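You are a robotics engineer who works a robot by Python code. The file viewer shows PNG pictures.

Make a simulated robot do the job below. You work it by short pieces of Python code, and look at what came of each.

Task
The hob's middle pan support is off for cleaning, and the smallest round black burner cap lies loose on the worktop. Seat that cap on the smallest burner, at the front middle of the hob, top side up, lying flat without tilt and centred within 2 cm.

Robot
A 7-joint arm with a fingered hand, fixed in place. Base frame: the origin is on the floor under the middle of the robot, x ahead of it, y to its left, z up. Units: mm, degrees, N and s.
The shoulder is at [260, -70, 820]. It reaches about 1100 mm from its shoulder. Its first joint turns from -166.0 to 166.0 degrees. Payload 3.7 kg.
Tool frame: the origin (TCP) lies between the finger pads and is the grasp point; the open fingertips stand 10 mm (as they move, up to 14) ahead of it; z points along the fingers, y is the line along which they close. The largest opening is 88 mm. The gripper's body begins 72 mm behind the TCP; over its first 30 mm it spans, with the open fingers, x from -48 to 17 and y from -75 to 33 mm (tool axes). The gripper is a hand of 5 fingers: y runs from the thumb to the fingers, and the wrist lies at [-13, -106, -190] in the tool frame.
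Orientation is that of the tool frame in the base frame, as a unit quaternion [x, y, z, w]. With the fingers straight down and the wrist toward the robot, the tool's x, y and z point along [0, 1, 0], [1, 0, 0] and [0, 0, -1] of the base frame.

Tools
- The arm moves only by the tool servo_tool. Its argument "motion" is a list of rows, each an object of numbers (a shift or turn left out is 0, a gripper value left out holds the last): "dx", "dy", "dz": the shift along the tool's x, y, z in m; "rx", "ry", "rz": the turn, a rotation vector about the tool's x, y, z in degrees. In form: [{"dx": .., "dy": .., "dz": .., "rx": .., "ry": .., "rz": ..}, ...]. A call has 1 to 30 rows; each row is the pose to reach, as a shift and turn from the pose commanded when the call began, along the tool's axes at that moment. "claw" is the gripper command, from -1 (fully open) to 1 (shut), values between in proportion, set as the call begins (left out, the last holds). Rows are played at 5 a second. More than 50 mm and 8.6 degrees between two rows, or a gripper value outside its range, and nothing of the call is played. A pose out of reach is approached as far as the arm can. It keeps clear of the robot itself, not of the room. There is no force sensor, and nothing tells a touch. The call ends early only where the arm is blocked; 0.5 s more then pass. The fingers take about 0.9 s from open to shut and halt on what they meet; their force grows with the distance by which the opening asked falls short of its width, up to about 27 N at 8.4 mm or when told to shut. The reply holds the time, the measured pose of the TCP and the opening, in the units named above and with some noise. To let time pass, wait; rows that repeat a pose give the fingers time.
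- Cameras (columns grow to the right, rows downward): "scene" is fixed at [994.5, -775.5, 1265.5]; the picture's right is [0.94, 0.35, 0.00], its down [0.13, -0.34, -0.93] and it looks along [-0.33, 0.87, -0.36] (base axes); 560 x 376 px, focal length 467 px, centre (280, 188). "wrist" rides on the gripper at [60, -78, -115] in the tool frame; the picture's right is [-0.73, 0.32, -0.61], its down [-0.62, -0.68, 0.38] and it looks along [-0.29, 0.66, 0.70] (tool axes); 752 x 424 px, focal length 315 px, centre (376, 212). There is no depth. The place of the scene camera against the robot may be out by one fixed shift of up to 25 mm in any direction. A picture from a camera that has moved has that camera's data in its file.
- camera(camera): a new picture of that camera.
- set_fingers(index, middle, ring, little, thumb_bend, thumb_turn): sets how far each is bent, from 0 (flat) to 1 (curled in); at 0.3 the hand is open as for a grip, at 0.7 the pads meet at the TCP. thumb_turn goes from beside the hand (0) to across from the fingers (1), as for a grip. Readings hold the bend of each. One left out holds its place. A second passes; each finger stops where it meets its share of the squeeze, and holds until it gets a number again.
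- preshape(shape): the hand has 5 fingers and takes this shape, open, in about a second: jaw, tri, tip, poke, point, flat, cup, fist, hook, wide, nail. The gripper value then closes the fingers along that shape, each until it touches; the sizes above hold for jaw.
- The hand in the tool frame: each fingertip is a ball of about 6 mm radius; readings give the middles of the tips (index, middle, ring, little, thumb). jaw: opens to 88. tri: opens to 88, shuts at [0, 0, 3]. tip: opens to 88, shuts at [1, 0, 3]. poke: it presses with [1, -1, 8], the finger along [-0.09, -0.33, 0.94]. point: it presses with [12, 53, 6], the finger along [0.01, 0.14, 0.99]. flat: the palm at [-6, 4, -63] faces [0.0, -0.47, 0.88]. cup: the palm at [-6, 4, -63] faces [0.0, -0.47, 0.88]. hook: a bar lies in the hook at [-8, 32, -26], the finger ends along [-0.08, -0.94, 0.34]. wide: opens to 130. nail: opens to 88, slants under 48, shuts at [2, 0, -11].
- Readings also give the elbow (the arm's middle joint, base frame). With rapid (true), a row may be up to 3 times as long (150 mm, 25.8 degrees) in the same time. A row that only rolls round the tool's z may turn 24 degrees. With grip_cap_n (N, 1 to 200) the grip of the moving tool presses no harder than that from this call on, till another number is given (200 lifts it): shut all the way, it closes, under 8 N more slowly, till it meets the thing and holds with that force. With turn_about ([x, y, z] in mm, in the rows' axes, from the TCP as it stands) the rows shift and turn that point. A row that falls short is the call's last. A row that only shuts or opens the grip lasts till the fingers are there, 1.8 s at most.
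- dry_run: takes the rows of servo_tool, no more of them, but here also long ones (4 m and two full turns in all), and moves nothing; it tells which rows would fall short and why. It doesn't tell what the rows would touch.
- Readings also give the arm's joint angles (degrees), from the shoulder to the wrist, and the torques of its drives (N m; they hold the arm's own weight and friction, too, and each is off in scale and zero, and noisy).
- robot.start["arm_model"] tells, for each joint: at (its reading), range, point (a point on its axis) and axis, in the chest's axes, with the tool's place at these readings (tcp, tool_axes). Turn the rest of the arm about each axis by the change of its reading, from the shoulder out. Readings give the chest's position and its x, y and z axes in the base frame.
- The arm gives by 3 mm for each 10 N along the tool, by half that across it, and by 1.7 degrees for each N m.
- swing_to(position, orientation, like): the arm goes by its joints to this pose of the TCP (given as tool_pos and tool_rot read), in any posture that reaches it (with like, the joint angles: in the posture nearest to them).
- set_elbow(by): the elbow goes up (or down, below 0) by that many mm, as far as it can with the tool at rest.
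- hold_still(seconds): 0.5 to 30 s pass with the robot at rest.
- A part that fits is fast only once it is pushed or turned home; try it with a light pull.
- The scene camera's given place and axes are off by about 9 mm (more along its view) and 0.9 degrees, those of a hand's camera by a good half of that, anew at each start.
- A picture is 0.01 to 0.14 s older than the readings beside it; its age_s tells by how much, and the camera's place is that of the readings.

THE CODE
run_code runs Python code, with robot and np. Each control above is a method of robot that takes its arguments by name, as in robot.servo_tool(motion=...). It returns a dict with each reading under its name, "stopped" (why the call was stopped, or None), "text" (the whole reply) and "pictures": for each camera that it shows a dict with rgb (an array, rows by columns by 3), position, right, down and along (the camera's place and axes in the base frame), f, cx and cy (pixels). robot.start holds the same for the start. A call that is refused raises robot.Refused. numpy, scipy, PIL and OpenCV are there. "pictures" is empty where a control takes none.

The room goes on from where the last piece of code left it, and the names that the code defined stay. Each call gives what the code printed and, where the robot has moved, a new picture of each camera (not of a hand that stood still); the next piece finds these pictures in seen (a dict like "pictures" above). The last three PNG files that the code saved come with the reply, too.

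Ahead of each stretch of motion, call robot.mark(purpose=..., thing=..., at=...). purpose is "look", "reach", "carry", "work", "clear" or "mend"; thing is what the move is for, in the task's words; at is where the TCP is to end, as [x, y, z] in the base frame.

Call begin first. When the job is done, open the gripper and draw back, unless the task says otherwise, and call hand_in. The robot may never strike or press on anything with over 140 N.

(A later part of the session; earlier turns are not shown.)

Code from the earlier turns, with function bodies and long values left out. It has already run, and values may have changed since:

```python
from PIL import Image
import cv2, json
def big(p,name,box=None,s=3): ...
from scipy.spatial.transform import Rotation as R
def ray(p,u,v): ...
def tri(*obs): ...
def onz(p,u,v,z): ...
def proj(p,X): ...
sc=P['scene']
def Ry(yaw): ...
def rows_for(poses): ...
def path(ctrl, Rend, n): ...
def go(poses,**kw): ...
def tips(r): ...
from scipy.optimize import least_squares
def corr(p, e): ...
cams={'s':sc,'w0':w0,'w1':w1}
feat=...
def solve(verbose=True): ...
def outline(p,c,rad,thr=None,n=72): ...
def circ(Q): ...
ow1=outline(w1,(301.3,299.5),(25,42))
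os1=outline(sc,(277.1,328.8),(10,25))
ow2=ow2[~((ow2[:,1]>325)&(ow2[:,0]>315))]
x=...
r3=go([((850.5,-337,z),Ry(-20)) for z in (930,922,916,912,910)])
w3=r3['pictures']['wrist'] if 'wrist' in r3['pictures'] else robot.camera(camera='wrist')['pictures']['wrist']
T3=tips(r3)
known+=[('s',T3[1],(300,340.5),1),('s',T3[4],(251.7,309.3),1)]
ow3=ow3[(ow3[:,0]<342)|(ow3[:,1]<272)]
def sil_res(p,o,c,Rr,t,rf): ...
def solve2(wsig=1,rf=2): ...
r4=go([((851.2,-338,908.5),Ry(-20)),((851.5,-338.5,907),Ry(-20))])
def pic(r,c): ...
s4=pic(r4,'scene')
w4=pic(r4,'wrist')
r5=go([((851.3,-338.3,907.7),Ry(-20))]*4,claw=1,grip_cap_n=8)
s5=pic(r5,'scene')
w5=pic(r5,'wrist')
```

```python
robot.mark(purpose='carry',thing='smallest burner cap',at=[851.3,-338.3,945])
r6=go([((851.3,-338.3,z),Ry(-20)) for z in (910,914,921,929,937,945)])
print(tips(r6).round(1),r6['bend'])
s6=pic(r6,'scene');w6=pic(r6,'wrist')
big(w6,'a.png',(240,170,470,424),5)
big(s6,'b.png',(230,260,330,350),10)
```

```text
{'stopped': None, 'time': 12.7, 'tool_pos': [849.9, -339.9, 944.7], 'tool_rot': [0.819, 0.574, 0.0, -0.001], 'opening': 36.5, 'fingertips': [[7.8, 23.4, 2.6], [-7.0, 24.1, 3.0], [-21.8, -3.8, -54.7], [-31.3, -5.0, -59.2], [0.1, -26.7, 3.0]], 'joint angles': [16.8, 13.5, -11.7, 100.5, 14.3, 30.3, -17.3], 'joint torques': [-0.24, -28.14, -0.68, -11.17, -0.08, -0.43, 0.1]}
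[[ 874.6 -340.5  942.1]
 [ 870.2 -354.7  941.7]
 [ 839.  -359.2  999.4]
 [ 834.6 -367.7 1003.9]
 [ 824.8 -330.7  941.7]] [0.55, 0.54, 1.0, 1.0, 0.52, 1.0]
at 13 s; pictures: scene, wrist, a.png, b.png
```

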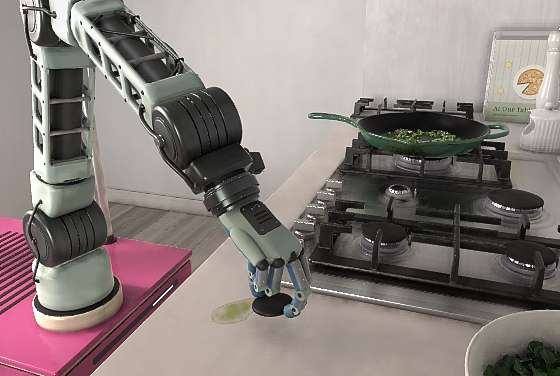

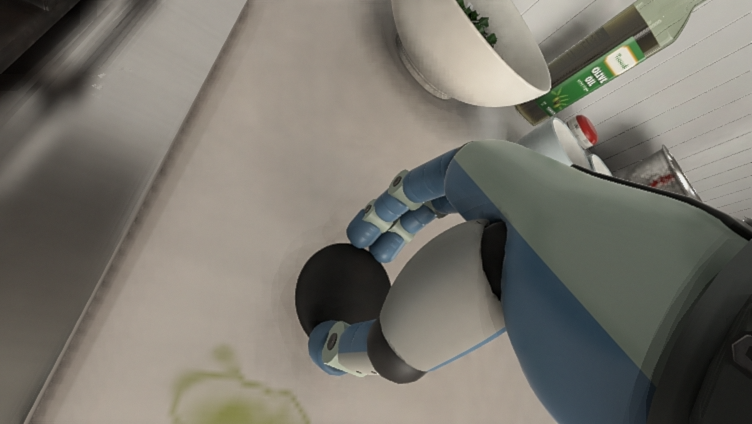

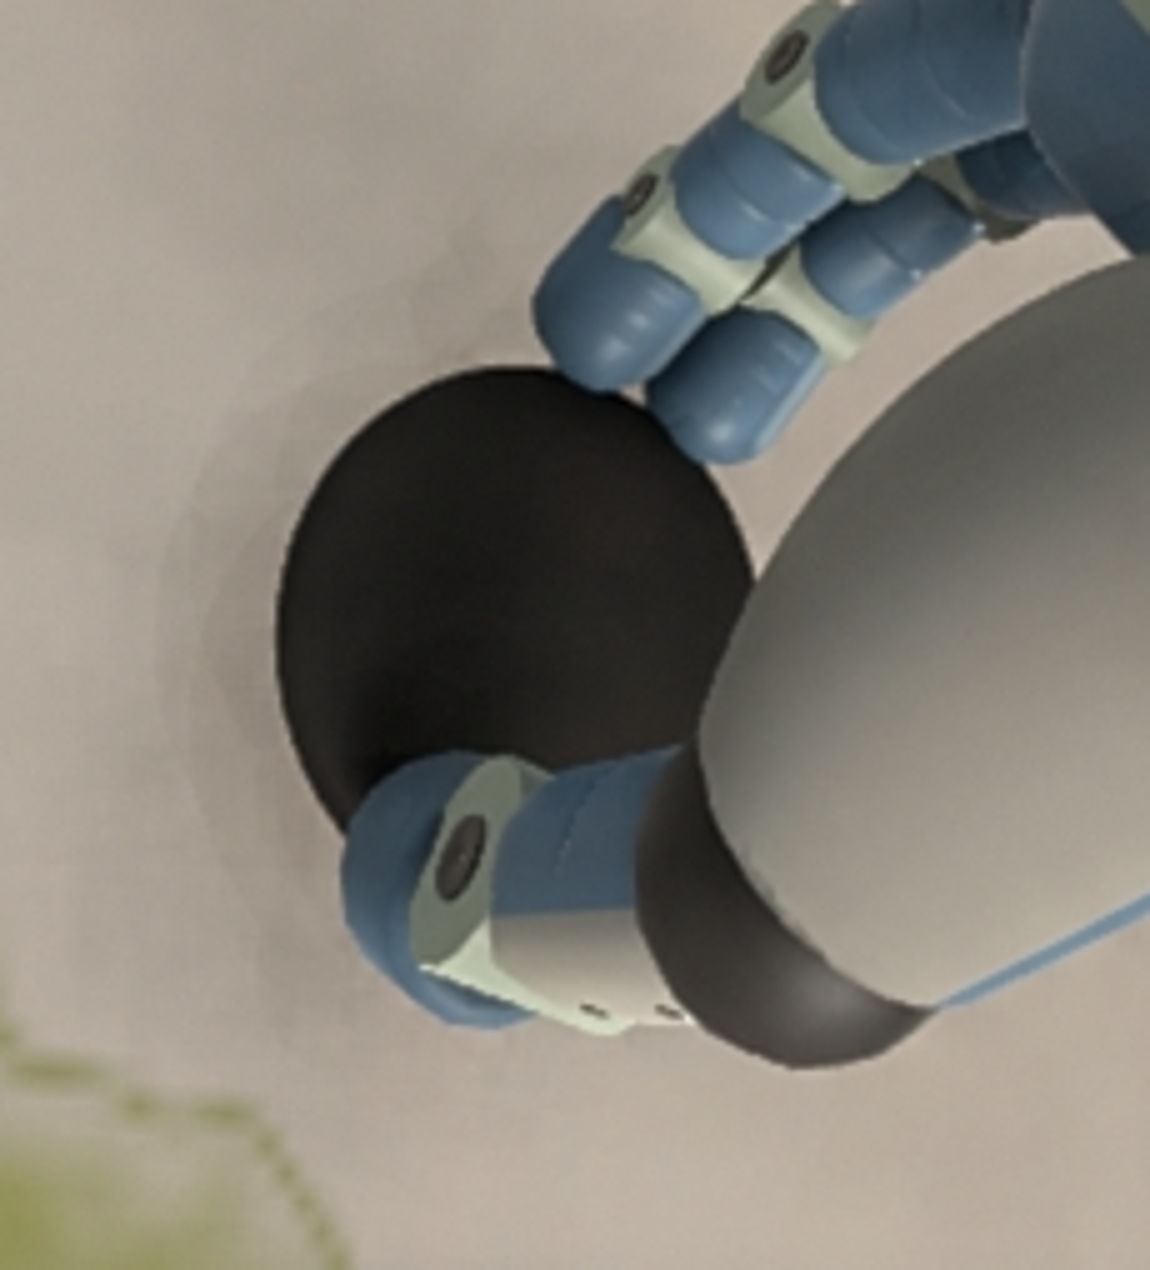

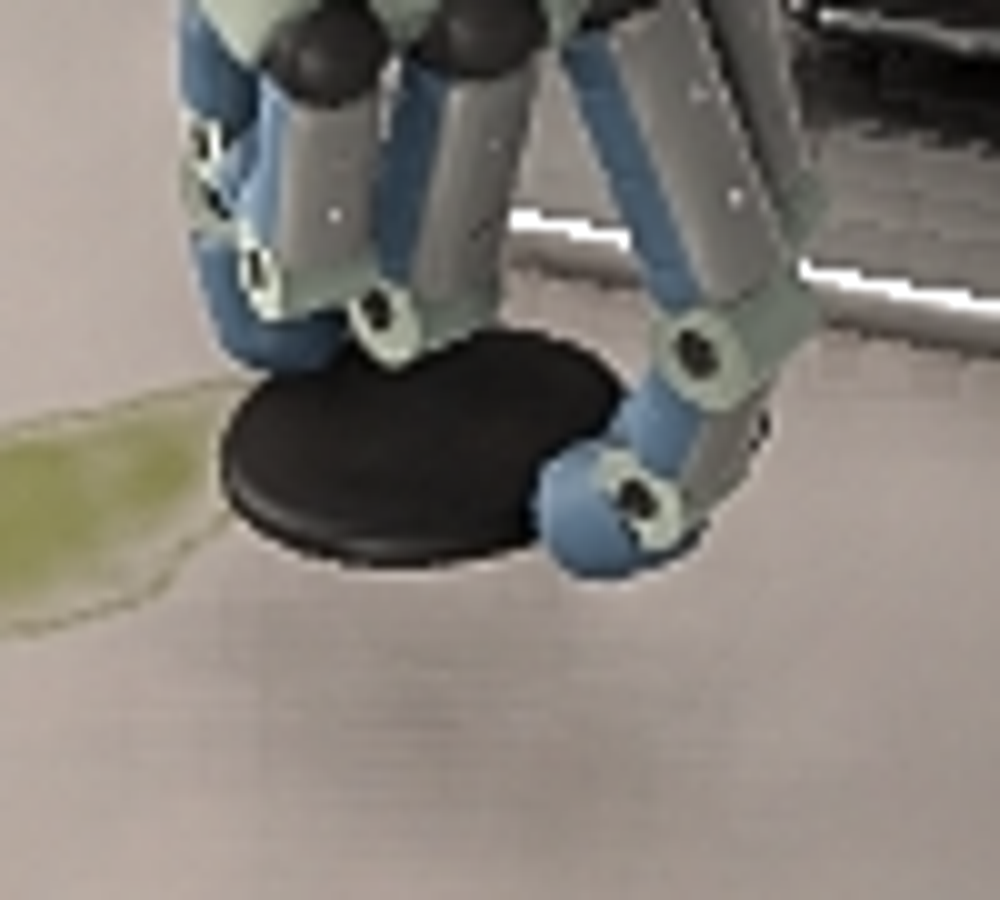

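```python
rr=robot.camera(camera='wrist');print({k:rr.get(k) for k in('time','opening','fingertips','tool_pos')})
w6b=rr['pictures']['wrist']
big(w6b,'a.png',(240,170,470,424),5)
y=solve2(3)
E={'s':y[:6],'w':y[6:12]}
def disc_fit(obs,c0,Rr=24.3,t=3.9,rf=2,prior=None):
    def res(v):
        Rm=R.from_rotvec([v[3],v[4],0],degrees=True).as_matrix();o=[]
        for p,oo,sg in obs:
            q=dict(p);q['position']=Rm.T@(np.array(p['position'])-v[:3])
            for k in('right','down','along'):q[k]=Rm.T@np.array(p[k])
            o.append(sil_res(q,oo,np.array([0,0,-t/2]),Rr,t,rf)/sg)
        return np.concatenate(o)
    s=least_squares(res,np.r_[c0,0,0],loss='soft_l1',f_scale=.3)
    n=R.from_rotvec([s.x[3],s.x[4],0],degrees=True).apply([0,0,1])
    return s.x[:3],n,np.std(s.fun)
ow6=outline(w6,(344,294),(38,60),n=120);ow6=ow6[((ow6[:,0]<306)&(ow6[:,1]<332))|((ow6[:,1]<262)&(ow6[:,0]<348))|((ow6[:,0]>383)&(ow6[:,1]<284)&(ow6[:,1]>267))]
os6=outline(s6,(272.5,304.5),(8,25),n=120);os6=os6[((os6[:,1]>301)&(os6[:,0]<281))]
os6=np.r_[os6,[[280,292.8],[284,293],[288,294.8],[291,297.3],[254.5,299.5]]]
c,n,e=disc_fit([(corr(w6,E['w']),ow6,1),(corr(s6,E['s']),os6,1)],[846,-338,938])
Rt=R.from_quat(r6['tool_rot']).as_matrix()
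print(c.round(1),n.round(3),np.degrees(np.arccos(n[2])),e,'tool',(Rt.T@(c-r6['tool_pos'])).round(1),(Rt.T@n).round(3))
for X in tips(r6)[[0,1,4]]:
    d=X-c;h=d@n;print('tip height over cap mid-plane',h.round(1),'radial',np.linalg.norm(d-h*n).round(1))
```

```text
{'time': None, 'opening': None, 'fingertips': None, 'tool_pos': None}
3 2 scene [14.8 11.1  6.6  0.5  0.7  0.3] wrist [ 6.7 -0.9 10.4  0.6 -0.   0.3] cap [850.3, -338.6, 902.0, 24.3, 3.8] cost 31.3
{'burner': [938.9, 120.6, 930.2], 'drop': [819.7, -300.2, 902.0], 'corner': [779.4, -248.8, 908.2], 'dot': [807.4, -325.1, 894.2]}
 in tool [-2.   2.3  9.2]
[ 845.7 -337.3  935.7] [-0.117  0.034  0.993] 7.000841823472836 0.4263782345710551 tool [ 1.  -4.8  9. ] [-0.007 -0.123 -0.992]
tip height over cap mid-plane 2.8 radial 29.6
tip height over cap mid-plane 2.5 radial 30.5
tip height over cap mid-plane 8.7 radial 21.0
at 13 s; pictures: a.png
```

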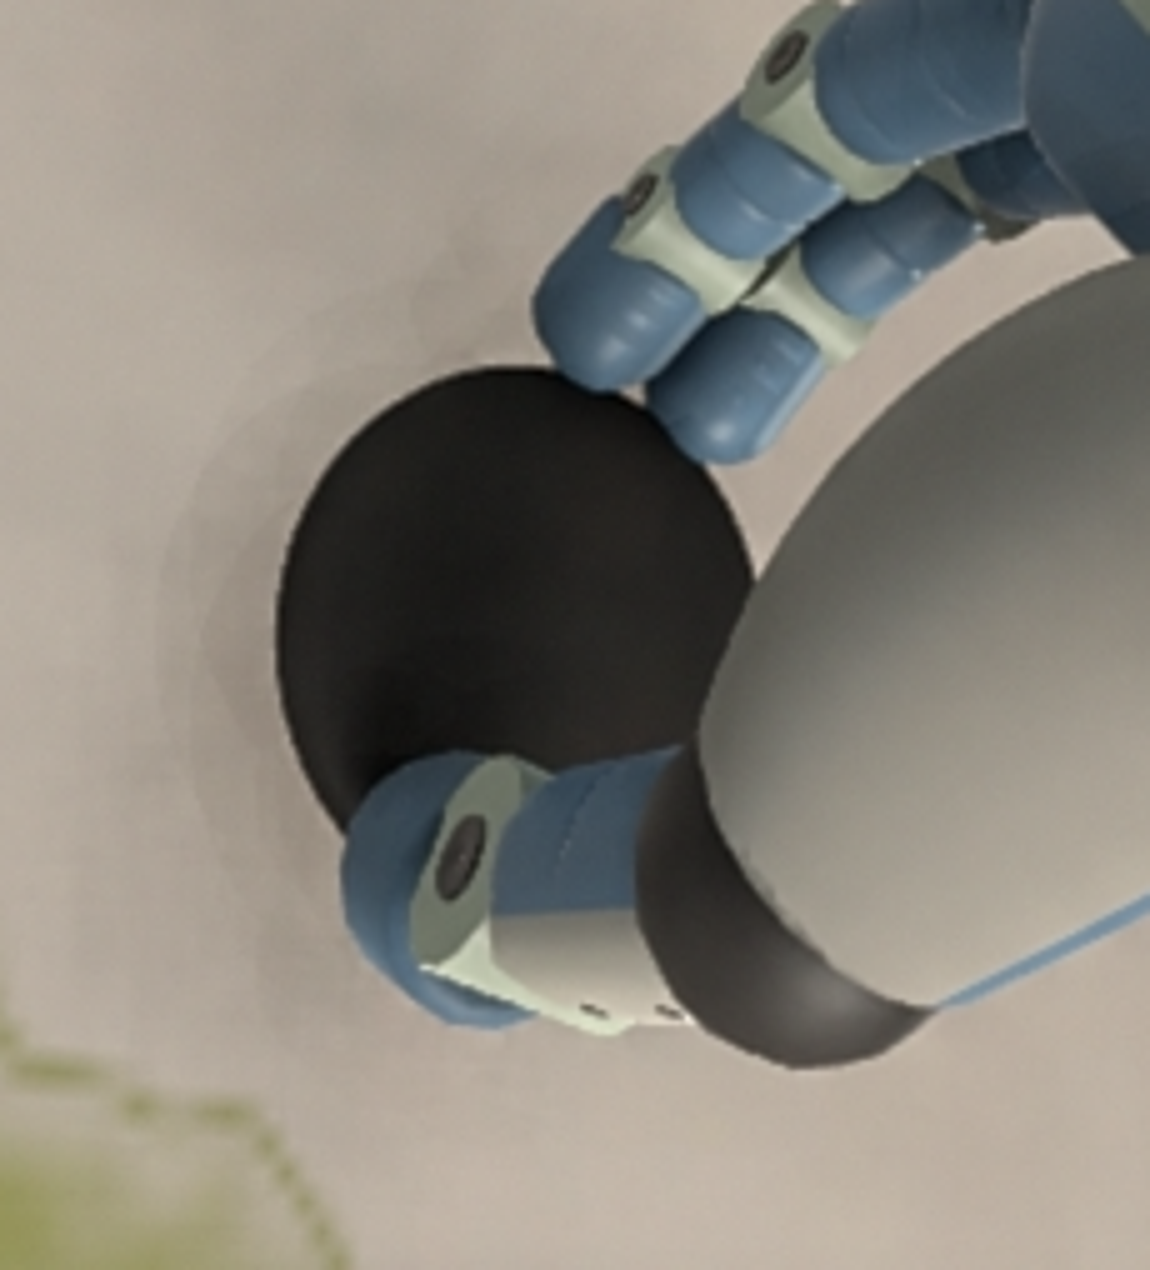

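```python
r7=robot.hold_still(seconds=1.0)
print({k:r7.get(k) for k in('time','opening','fingertips','tool_pos','bend')})
w7=robot.camera(camera='wrist')['pictures']['wrist'];s7=robot.camera(camera='scene')['pictures']['scene']
def capedge(w):
    o=outline(w,(344,294),(38,60),n=120);return o
a=capedge(w6);b=capedge(w7)
m=((a[:,0]<306)&(a[:,1]<332))|((a[:,1]<262)&(a[:,0]<348))|((a[:,0]>383)&(a[:,1]<284)&(a[:,1]>267))
print((np.hypot(*(b-[344,294]).T)-np.hypot(*(a-[344,294]).T))[m].round(1))
big(w7,'a.png',(240,170,470,424),5)
big(s7,'b.png',(240,275,315,325),16)
```

```text
{'time': 13.7, 'opening': 36.6, 'fingertips': [[7.8, 23.4, 2.6], [-7.0, 24.1, 3.0], [-21.8, -3.8, -54.7], [-31.3, -5.0, -59.2], [0.1, -26.7, 3.0]], 'tool_pos': [850.0, -339.7, 944.6], 'bend': [0.55, 0.54, 1.0, 1.0, 0.52, 1.0]}
[ 0.   0.   0.   0.   0.   0.1  0.1  0.1  0.   0.1  0.   0.1  0.  -0.1
  0.1  0.  -0.1  0.   0.   0.1  0.   0.   0.   0.3  0.2  0.2  0.1  0.
  0.2  0.1  0.1  0.1  0.3  0.2  0.   0.3  0.1  0.1  0.   0.1  0.   0.4
  0.1  0.   0.1  0.1  0.1  0.   0.   0.   0.  -0.1  0. ]
at 14 s; pictures: scene, wrist, a.png, b.png
```

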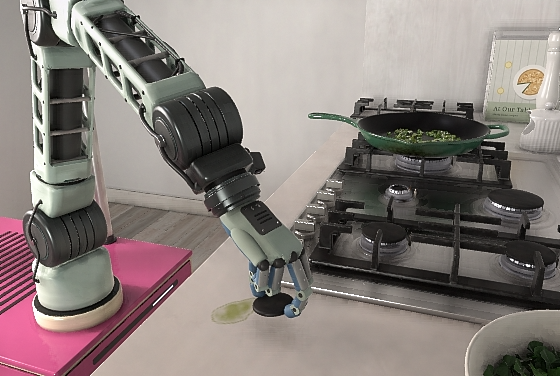

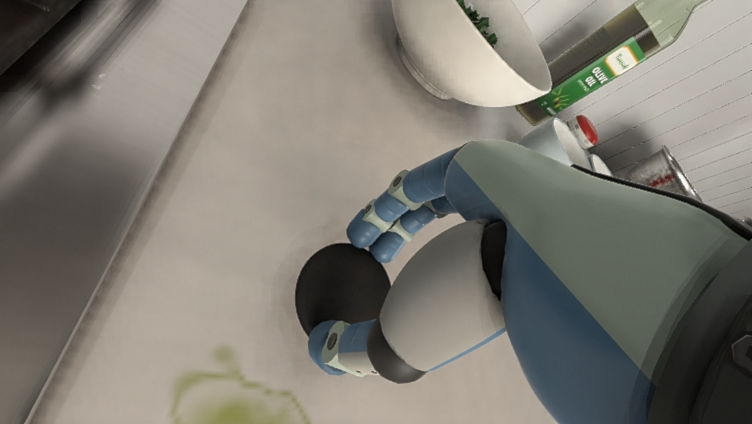

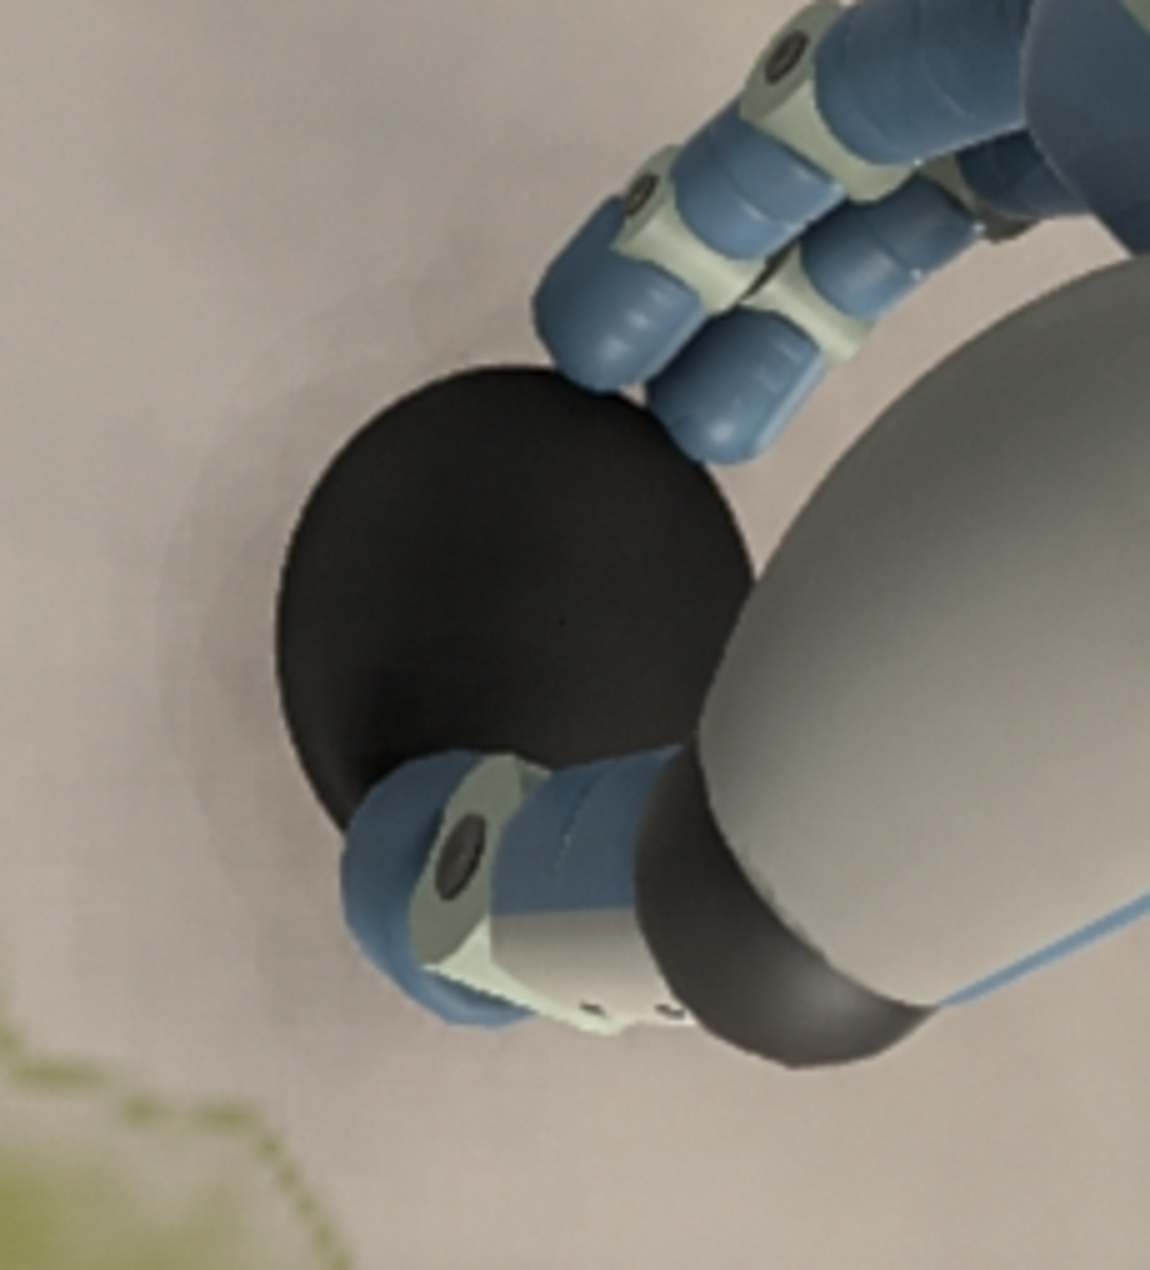

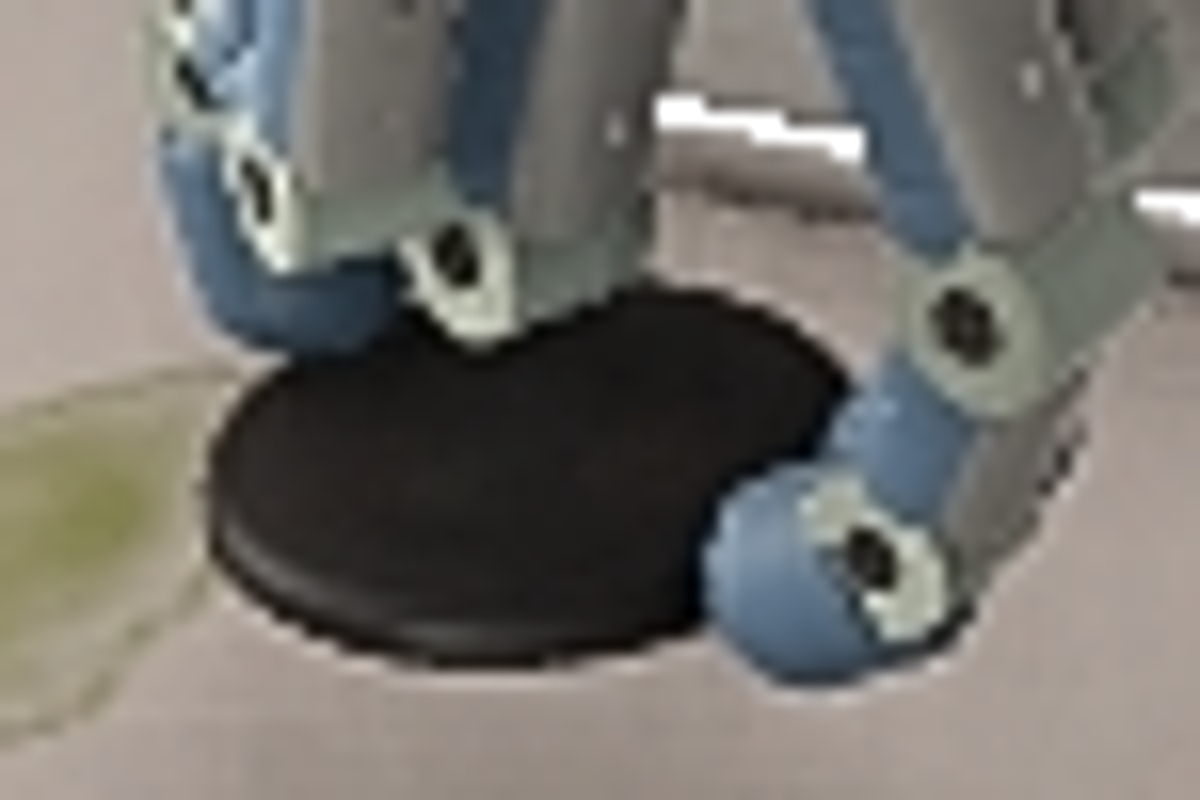

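```python
Cs=corr(sc,E['s'])
print('pan rim',[onz(Cs,u,v,1003).round().tolist() for u,v in((357,123),(490,128),(420,112),(400,142),(440,142),(418,144))])
c_t=Rt.T@(c-r6['tool_pos']);n_t=Rt.T@n
def level(n_t):
    ax=np.cross(n_t,[0,0,-1.]);return R.from_rotvec(ax/np.linalg.norm(ax)*np.arcsin(np.linalg.norm(ax))).as_matrix()
Rp=Ry(-20)@level(n_t);print(Rp@n_t,'camera at the end',(np.array([938,120,933])+Rp@(np.array([60,-78,-115])-c_t)).round())
pp=path([(851,-338,1030),(880,-200,1015),(915,0,1020),(930,85,998)],Rp,22)
print(np.array([p for p,_ in pp]).round())
print(robot.dry_run(motion=rows_for(pp))['text'])
robot.mark(purpose='carry',thing='smallest burner cap',at=[930,85,998])
r8=go(pp)
s8=pic(r8,'scene');w8=pic(r8,'wrist')
big(w8,'a.png',(170,170,450,424),5)
big(s8,'b.png',(350,120,450,220),10)
```

```text
pan rim [[809.0, 339.0, 1003.0], [1109.0, 390.0, 1003.0], [943.0, 528.0, 1003.0], [927.0, 193.0, 1003.0], [1004.0, 221.0, 1003.0], [963.0, 190.0, 1003.0]]
[ 4.42316231e-17 -1.40479974e-17  1.00000000e+00] camera at the end [ 905.  196. 1065.]
[[ 851. -338.  953.]
 [ 852. -334.  967.]
 [ 855. -319.  985.]
 [ 859. -299.  996.]
 [ 863. -278. 1003.]
 [ 868. -255. 1008.]
 [ 872. -233. 1011.]
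 [ 876. -210. 1013.]
 [ 881. -188. 1014.]
 [ 885. -165. 1015.]
 [ 889. -142. 1015.]
 [ 893. -119. 1015.]
 [ 897.  -96. 1015.]
 [ 902.  -74. 1014.]
 [ 906.  -51. 1013.]
 [ 910.  -28. 1012.]
 [ 914.   -5. 1010.]
 [ 918.   17. 1008.]
 [ 922.   40. 1006.]
 [ 926.   63. 1003.]
 [ 929.   78. 1000.]
 [ 930.   85.  998.]]
every row is in reach
fingertips at the last pose, as now bent (base frame): [[953.0, 83.0, 993.0], [949.0, 69.0, 993.0], [925.0, 64.0, 1054.0], [922.0, 54.0, 1058.0], [904.0, 93.0, 999.0]]
{'stopped': None, 'time': 19.1, 'tool_pos': [929.2, 85.0, 998.0], 'tool_rot': [0.818, 0.571, -0.038, -0.05], 'opening': 36.5, 'fingertips': [[7.8, 23.4, 2.6], [-7.0, 24.1, 3.0], [-21.8, -3.8, -54.7], [-31.3, -5.0, -59.2], [0.1, -26.7, 3.0]], 'joint angles': [-22.2, 20.1, -8.1, 81.7, -17.5, 54.8, 42.3], 'joint torques': [0.19, -33.69, -1.2, -10.85, -0.27, -0.48, 0.0]}
at 19 s; pictures: scene, wrist, a.png, b.png
```

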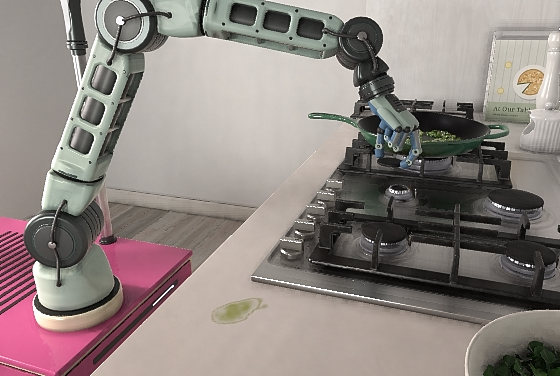

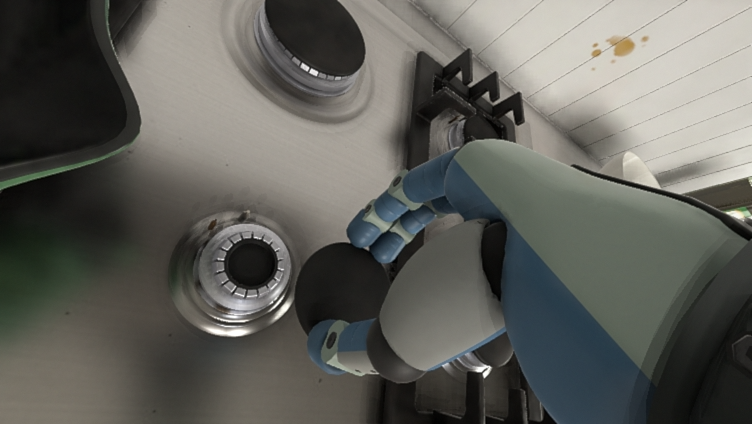

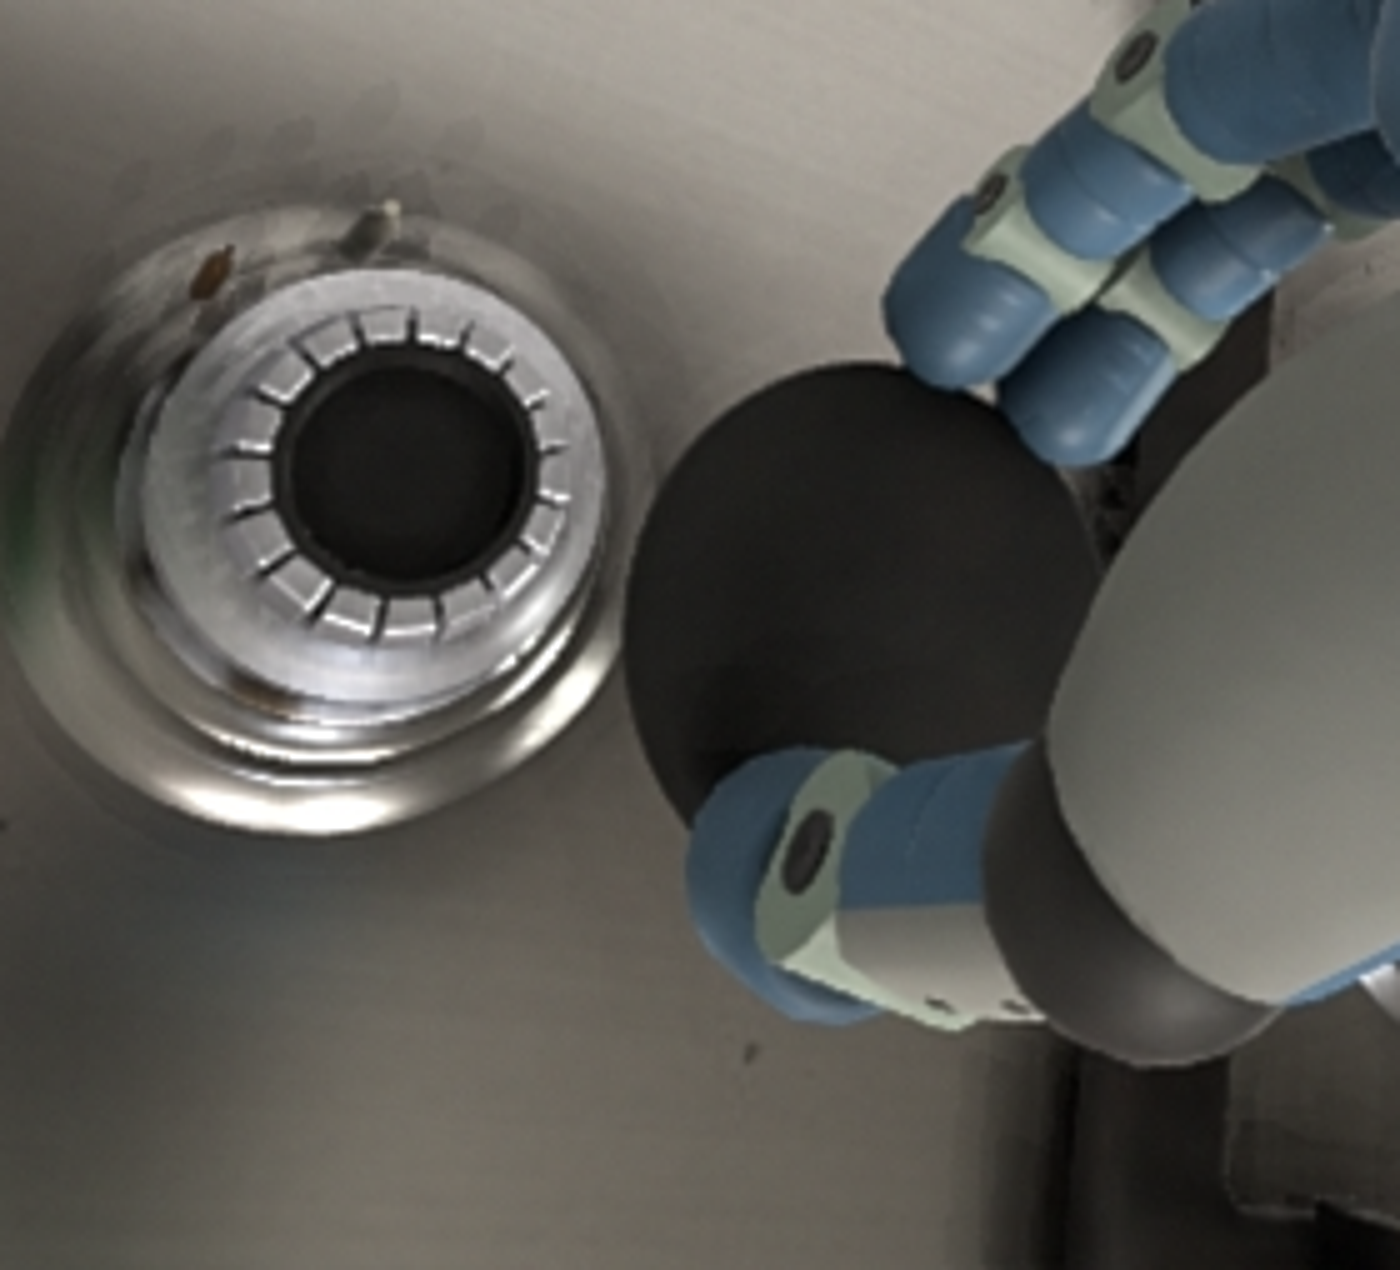

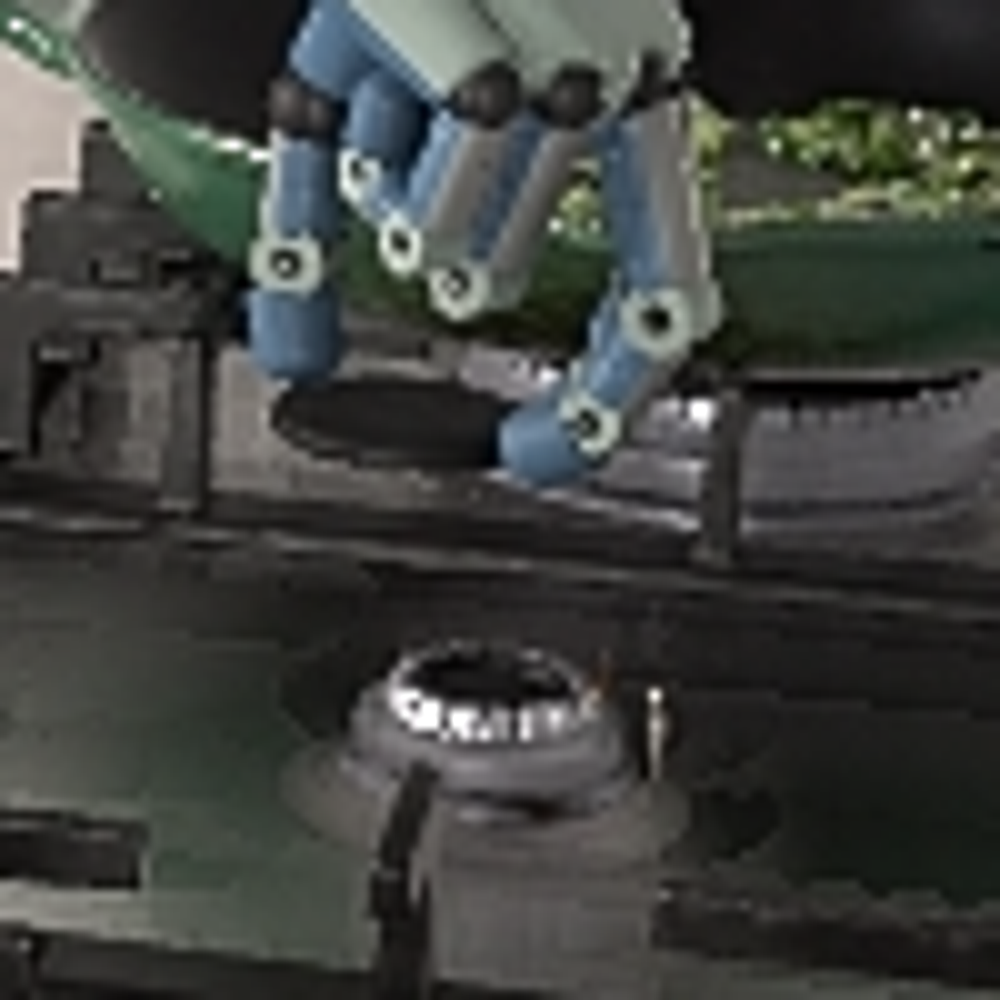

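```python
cams['w8']=w8;T8=tips(r8)
ob=outline(w8,(251,264),(24,30),n=72)
el=cv2.fitEllipse(ob.astype(np.float32));print(el)
feat['burner']=[('s',(398.9,187.8)),('w0',(386.4,141.7)),('w8',(el[0][0]+0.3,el[0][1]-0.3))]
feat['ign']=[('s',(415.5,189.6)),('w0',(386.5,128.6)),('w8',(248.4,211.4))]
feat['tc']=[('s',(410.5,185)),('w0',(377.2,125.5)),('w8',(216.2,219.2))]
feat['wall']=[('w0',(571.5,135.3)),('w8',(624,47))]
known+=[('s',T8[4],(379.4,154.2),1),('s',T8[1],(403.6,164.6),1)]
# the worktop height is known from the touch
for ws in(3,1.5):
    y=solve2(ws);E={'s':y[:6],'w':y[6:12]}
    C={k:corr(p,E['s'] if k=='s' else E['w']) for k,p in cams.items()}
    for nme in('burner','ign','tc','wall'):print(nme,tri(*[(C[c_],*uv) for c_,uv in feat[nme]]))
    B=tri(*[(C[c_],*uv) for c_,uv in feat['burner']])[0]
    for dz in(-2,0,2):print(dz,circ(np.array([onz(C['w8'],u,v,B[2]+dz) for u,v in ob])))
    o8=outline(w8,(344,294),(44,56),n=120);o8=o8[((o8[:,0]<306)&(o8[:,1]<330)&(o8[:,1]>300))|((o8[:,1]<262)&(o8[:,0]<348))]
    c6,n6,e=disc_fit([(corr(w6,E['w']),ow6,1),(corr(s6,E['s']),os6,1)],[846,-338,938])
    R6=R.from_quat(r6['tool_rot']).as_matrix();c_t=R6.T@(c6-r6['tool_pos']);n_t=R6.T@n6
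    R8=R.from_quat(r8['tool_rot']).as_matrix();c8=R8@c_t+r8['tool_pos'];n8=R8@n_t
    print('cap in tool',c_t.round(1),n_t.round(3),'now',c8.round(1),n8.round(3),'scene px',proj(C['s'],c8).round(1))
def draw_circle(im,p,cen,nrm,rad,box,s,col):
    a=np.cross(nrm,[0,1,0]);a/=np.linalg.norm(a);b=np.cross(nrm,a)
    for t in np.linspace(0,2*np.pi,60,endpoint=False):
        uv=(proj(p,cen+rad*(a*np.cos(t)+b*np.sin(t)))-box[:2])*s;cv2.circle(im,tuple(int(k) for k in uv),2,col,-1)
def overlay(p,pc,box,s,name,circles):
    im=np.array(Image.fromarray(np.asarray(p['rgb']).astype(np.uint8)).crop(box).resize(((box[2]-box[0])*s,(box[3]-box[1])*s),Image.BICUBIC))
    for cen,nrm,rad,col in circles:draw_circle(im,pc,np.array(cen),np.array(nrm,float),rad,np.array(box),s,col)
    Image.fromarray(im).save(name)
cs=[(c8,n8,24.3,(255,0,0)),(B,[0,0,1],15,(0,255,0))]
overlay(s8,C['s'],(365,140,425,210),15,'a.png',cs)
overlay(w8,C['w8'],(170,170,450,400),5,'b.png',cs)
```

```text
((251.15402221679688, 263.8937683105469), (52.29801559448242, 54.71038055419922), 74.48429107666016)
3 2 scene [14.2  7.8  2.4  0.2  0.8  0.4] wrist [ 6.2 -0.6  9.8  0.6  0.1  0.4] cap [850.2, -338.7, 901.2, 24.5, 3.8] cost 34.8
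{'burner': [941.0, 119.6, 929.0], 'drop': [819.3, -300.1, 901.1], 'corner': [779.0, -248.5, 907.4], 'dot': [806.9, -324.7, 894.4]}
 in tool [-2.2  2.2 10. ]
burner (array([941. , 119.7, 929. ]), [0.4, 0.4, 0.1])
ign (array([972.4, 129.6, 925.6]), [0.6, 0.5, 0.1])
tc (array([960.6, 145.5, 927.2]), [0.7, 1.0, 0.5])
wall (array([1337.3, -257.4, 1047.5]), [0.3, 0.3])
-2 (array([941.8 , 118.84,  15.3 ]), np.float64(0.45))
0 (array([941.32, 119.23,  15.14]), np.float64(0.44))
2 (array([940.84, 119.62,  14.98]), np.float64(0.44))
cap in tool [ 1.  -5.   9.7] [-0.007 -0.13  -0.992] now [923.7  88.  989. ] [-0.005 -0.     1.   ] scene px [390.7 162.4]
1.5 2 scene [14.1  7.6  2.1  0.2  0.8  0.4] wrist [ 7.  -0.6 10.5  0.6  0.1  0.4] cap [850.3, -339.4, 901.6, 24.4, 3.8] cost 37.2
{'burner': [941.2, 118.8, 929.1], 'drop': [819.6, -300.9, 901.6], 'corner': [779.3, -249.3, 907.9], 'dot': [807.2, -325.6, 894.3]}
 in tool [-2.7  2.5  9.6]
burner (array([941.2, 118.8, 929.1]), [0.4, 0.4, 0.1])
ign (array([972.5, 128.8, 925.8]), [0.6, 0.5, 0.1])
tc (array([960.8, 144.7, 927.3]), [0.7, 1.0, 0.5])
wall (array([1336.8, -258.1, 1047.3]), [0.2, 0.2])
-2 (array([942.03, 117.99,  15.28]), np.float64(0.45))
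0 (array([941.55, 118.37,  15.12]), np.float64(0.44))
2 (array([941.07, 118.76,  14.96]), np.float64(0.44))
cap in tool [ 0.4 -4.7  9.2] [-0.006 -0.124 -0.992] now [923.8  87.3 989.5] [ 0.001 -0.002  1.   ] scene px [390.7 162.2]
at 19 s; pictures: a.png, b.png
```

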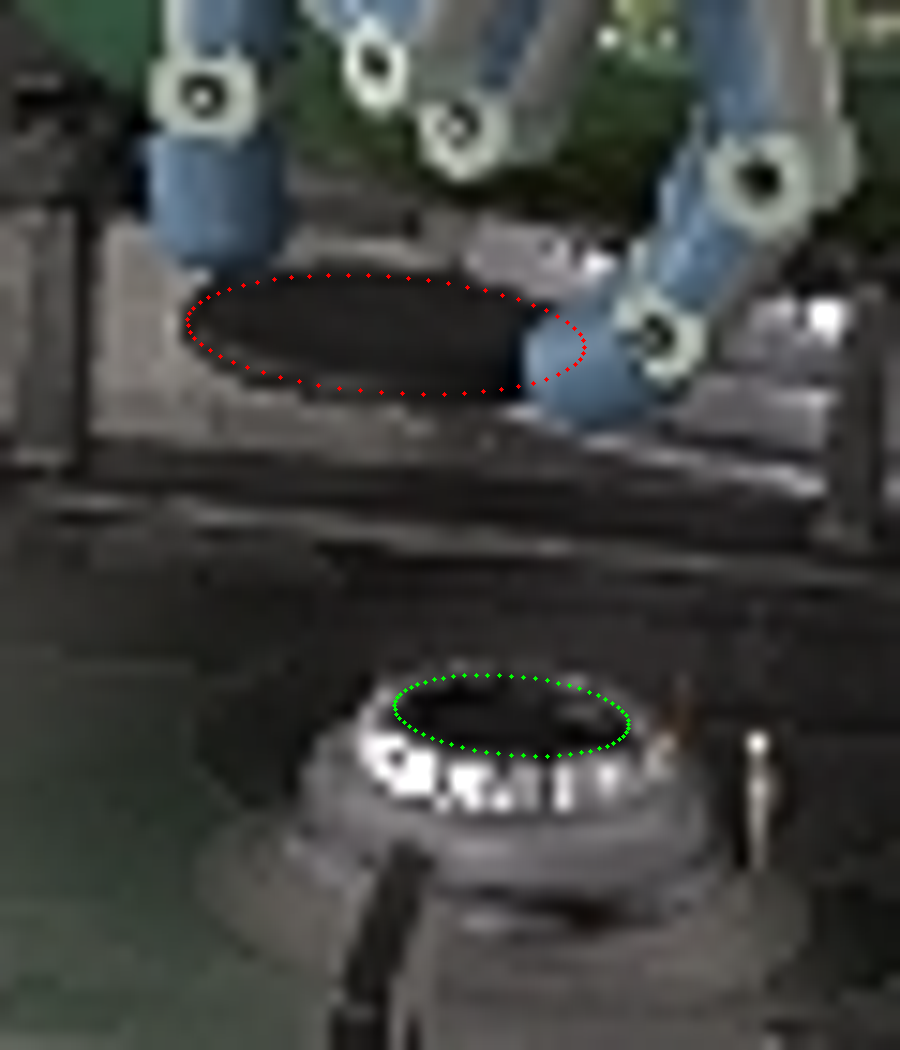

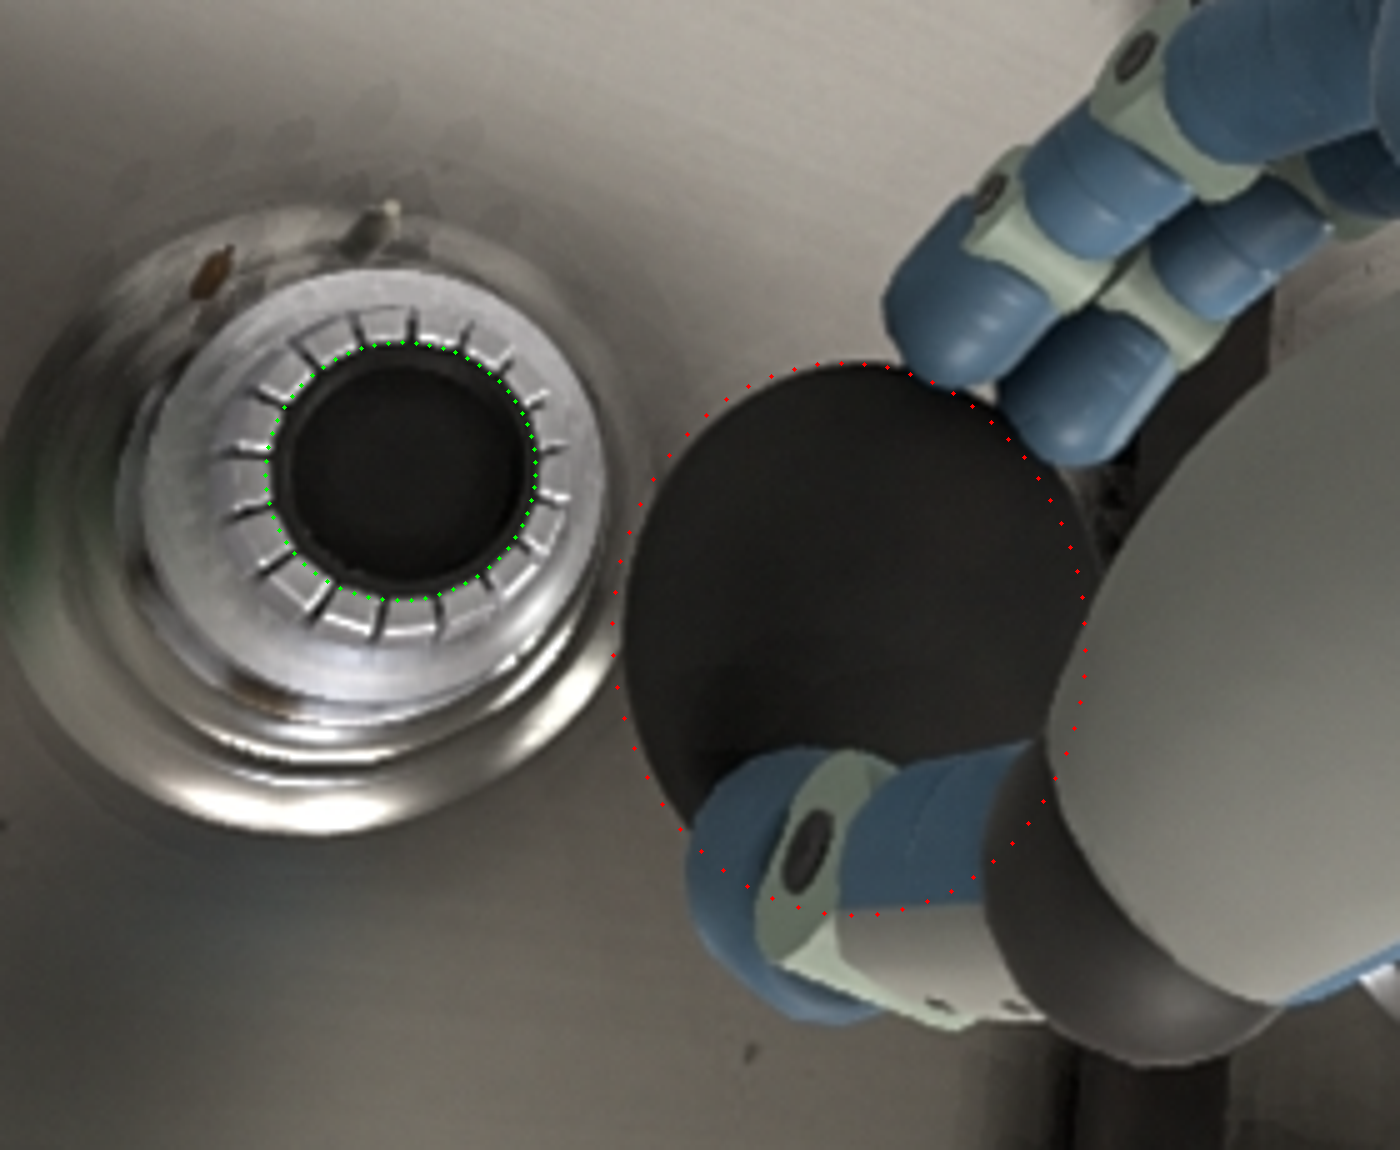

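```python
robot.mark(purpose='carry',thing='smallest burner cap',at=[947.5,117,951])
r9=go(path([(945,113,985),(947.5,117,972),(947.5,117,951)],Rp,7))
s9=pic(r9,'scene');w9=pic(r9,'wrist')
def capnow(r):
    Rm=R.from_quat(r['tool_rot']).as_matrix();return Rm@c_t+r['tool_pos'],Rm@n_t
c9,n9=capnow(r9);print(c9.round(1),n9.round(3),B)
cs=[(c9,n9,24.3,(255,0,0)),(B,[0,0,1],15,(0,255,0))]
overlay(s9,C['s'],(365,150,435,210),15,'a.png',cs)
overlay(w9,corr(w9,E['w']),(220,170,450,400),5,'b.png',cs)
```

```text
{'stopped': None, 'time': 20.8, 'tool_pos': [947.0, 114.1, 952.3], 'tool_rot': [0.818, 0.572, -0.038, -0.05], 'opening': 36.5, 'fingertips': [[7.8, 23.4, 2.6], [-7.0, 24.1, 3.0], [-21.8, -3.8, -54.7], [-31.3, -5.0, -59.2], [0.1, -26.7, 3.0]], 'joint angles': [-24.3, 24.2, -8.3, 82.0, -18.7, 51.4, 46.3], 'joint torques': [0.21, -37.1, -1.35, -11.19, -0.46, -0.39, 0.06]}
[941.6 116.4 943.8] [ 0.001 -0.002  1.   ] [941.2 118.8 929.1]
at 21 s; pictures: scene, wrist, a.png, b.png
```

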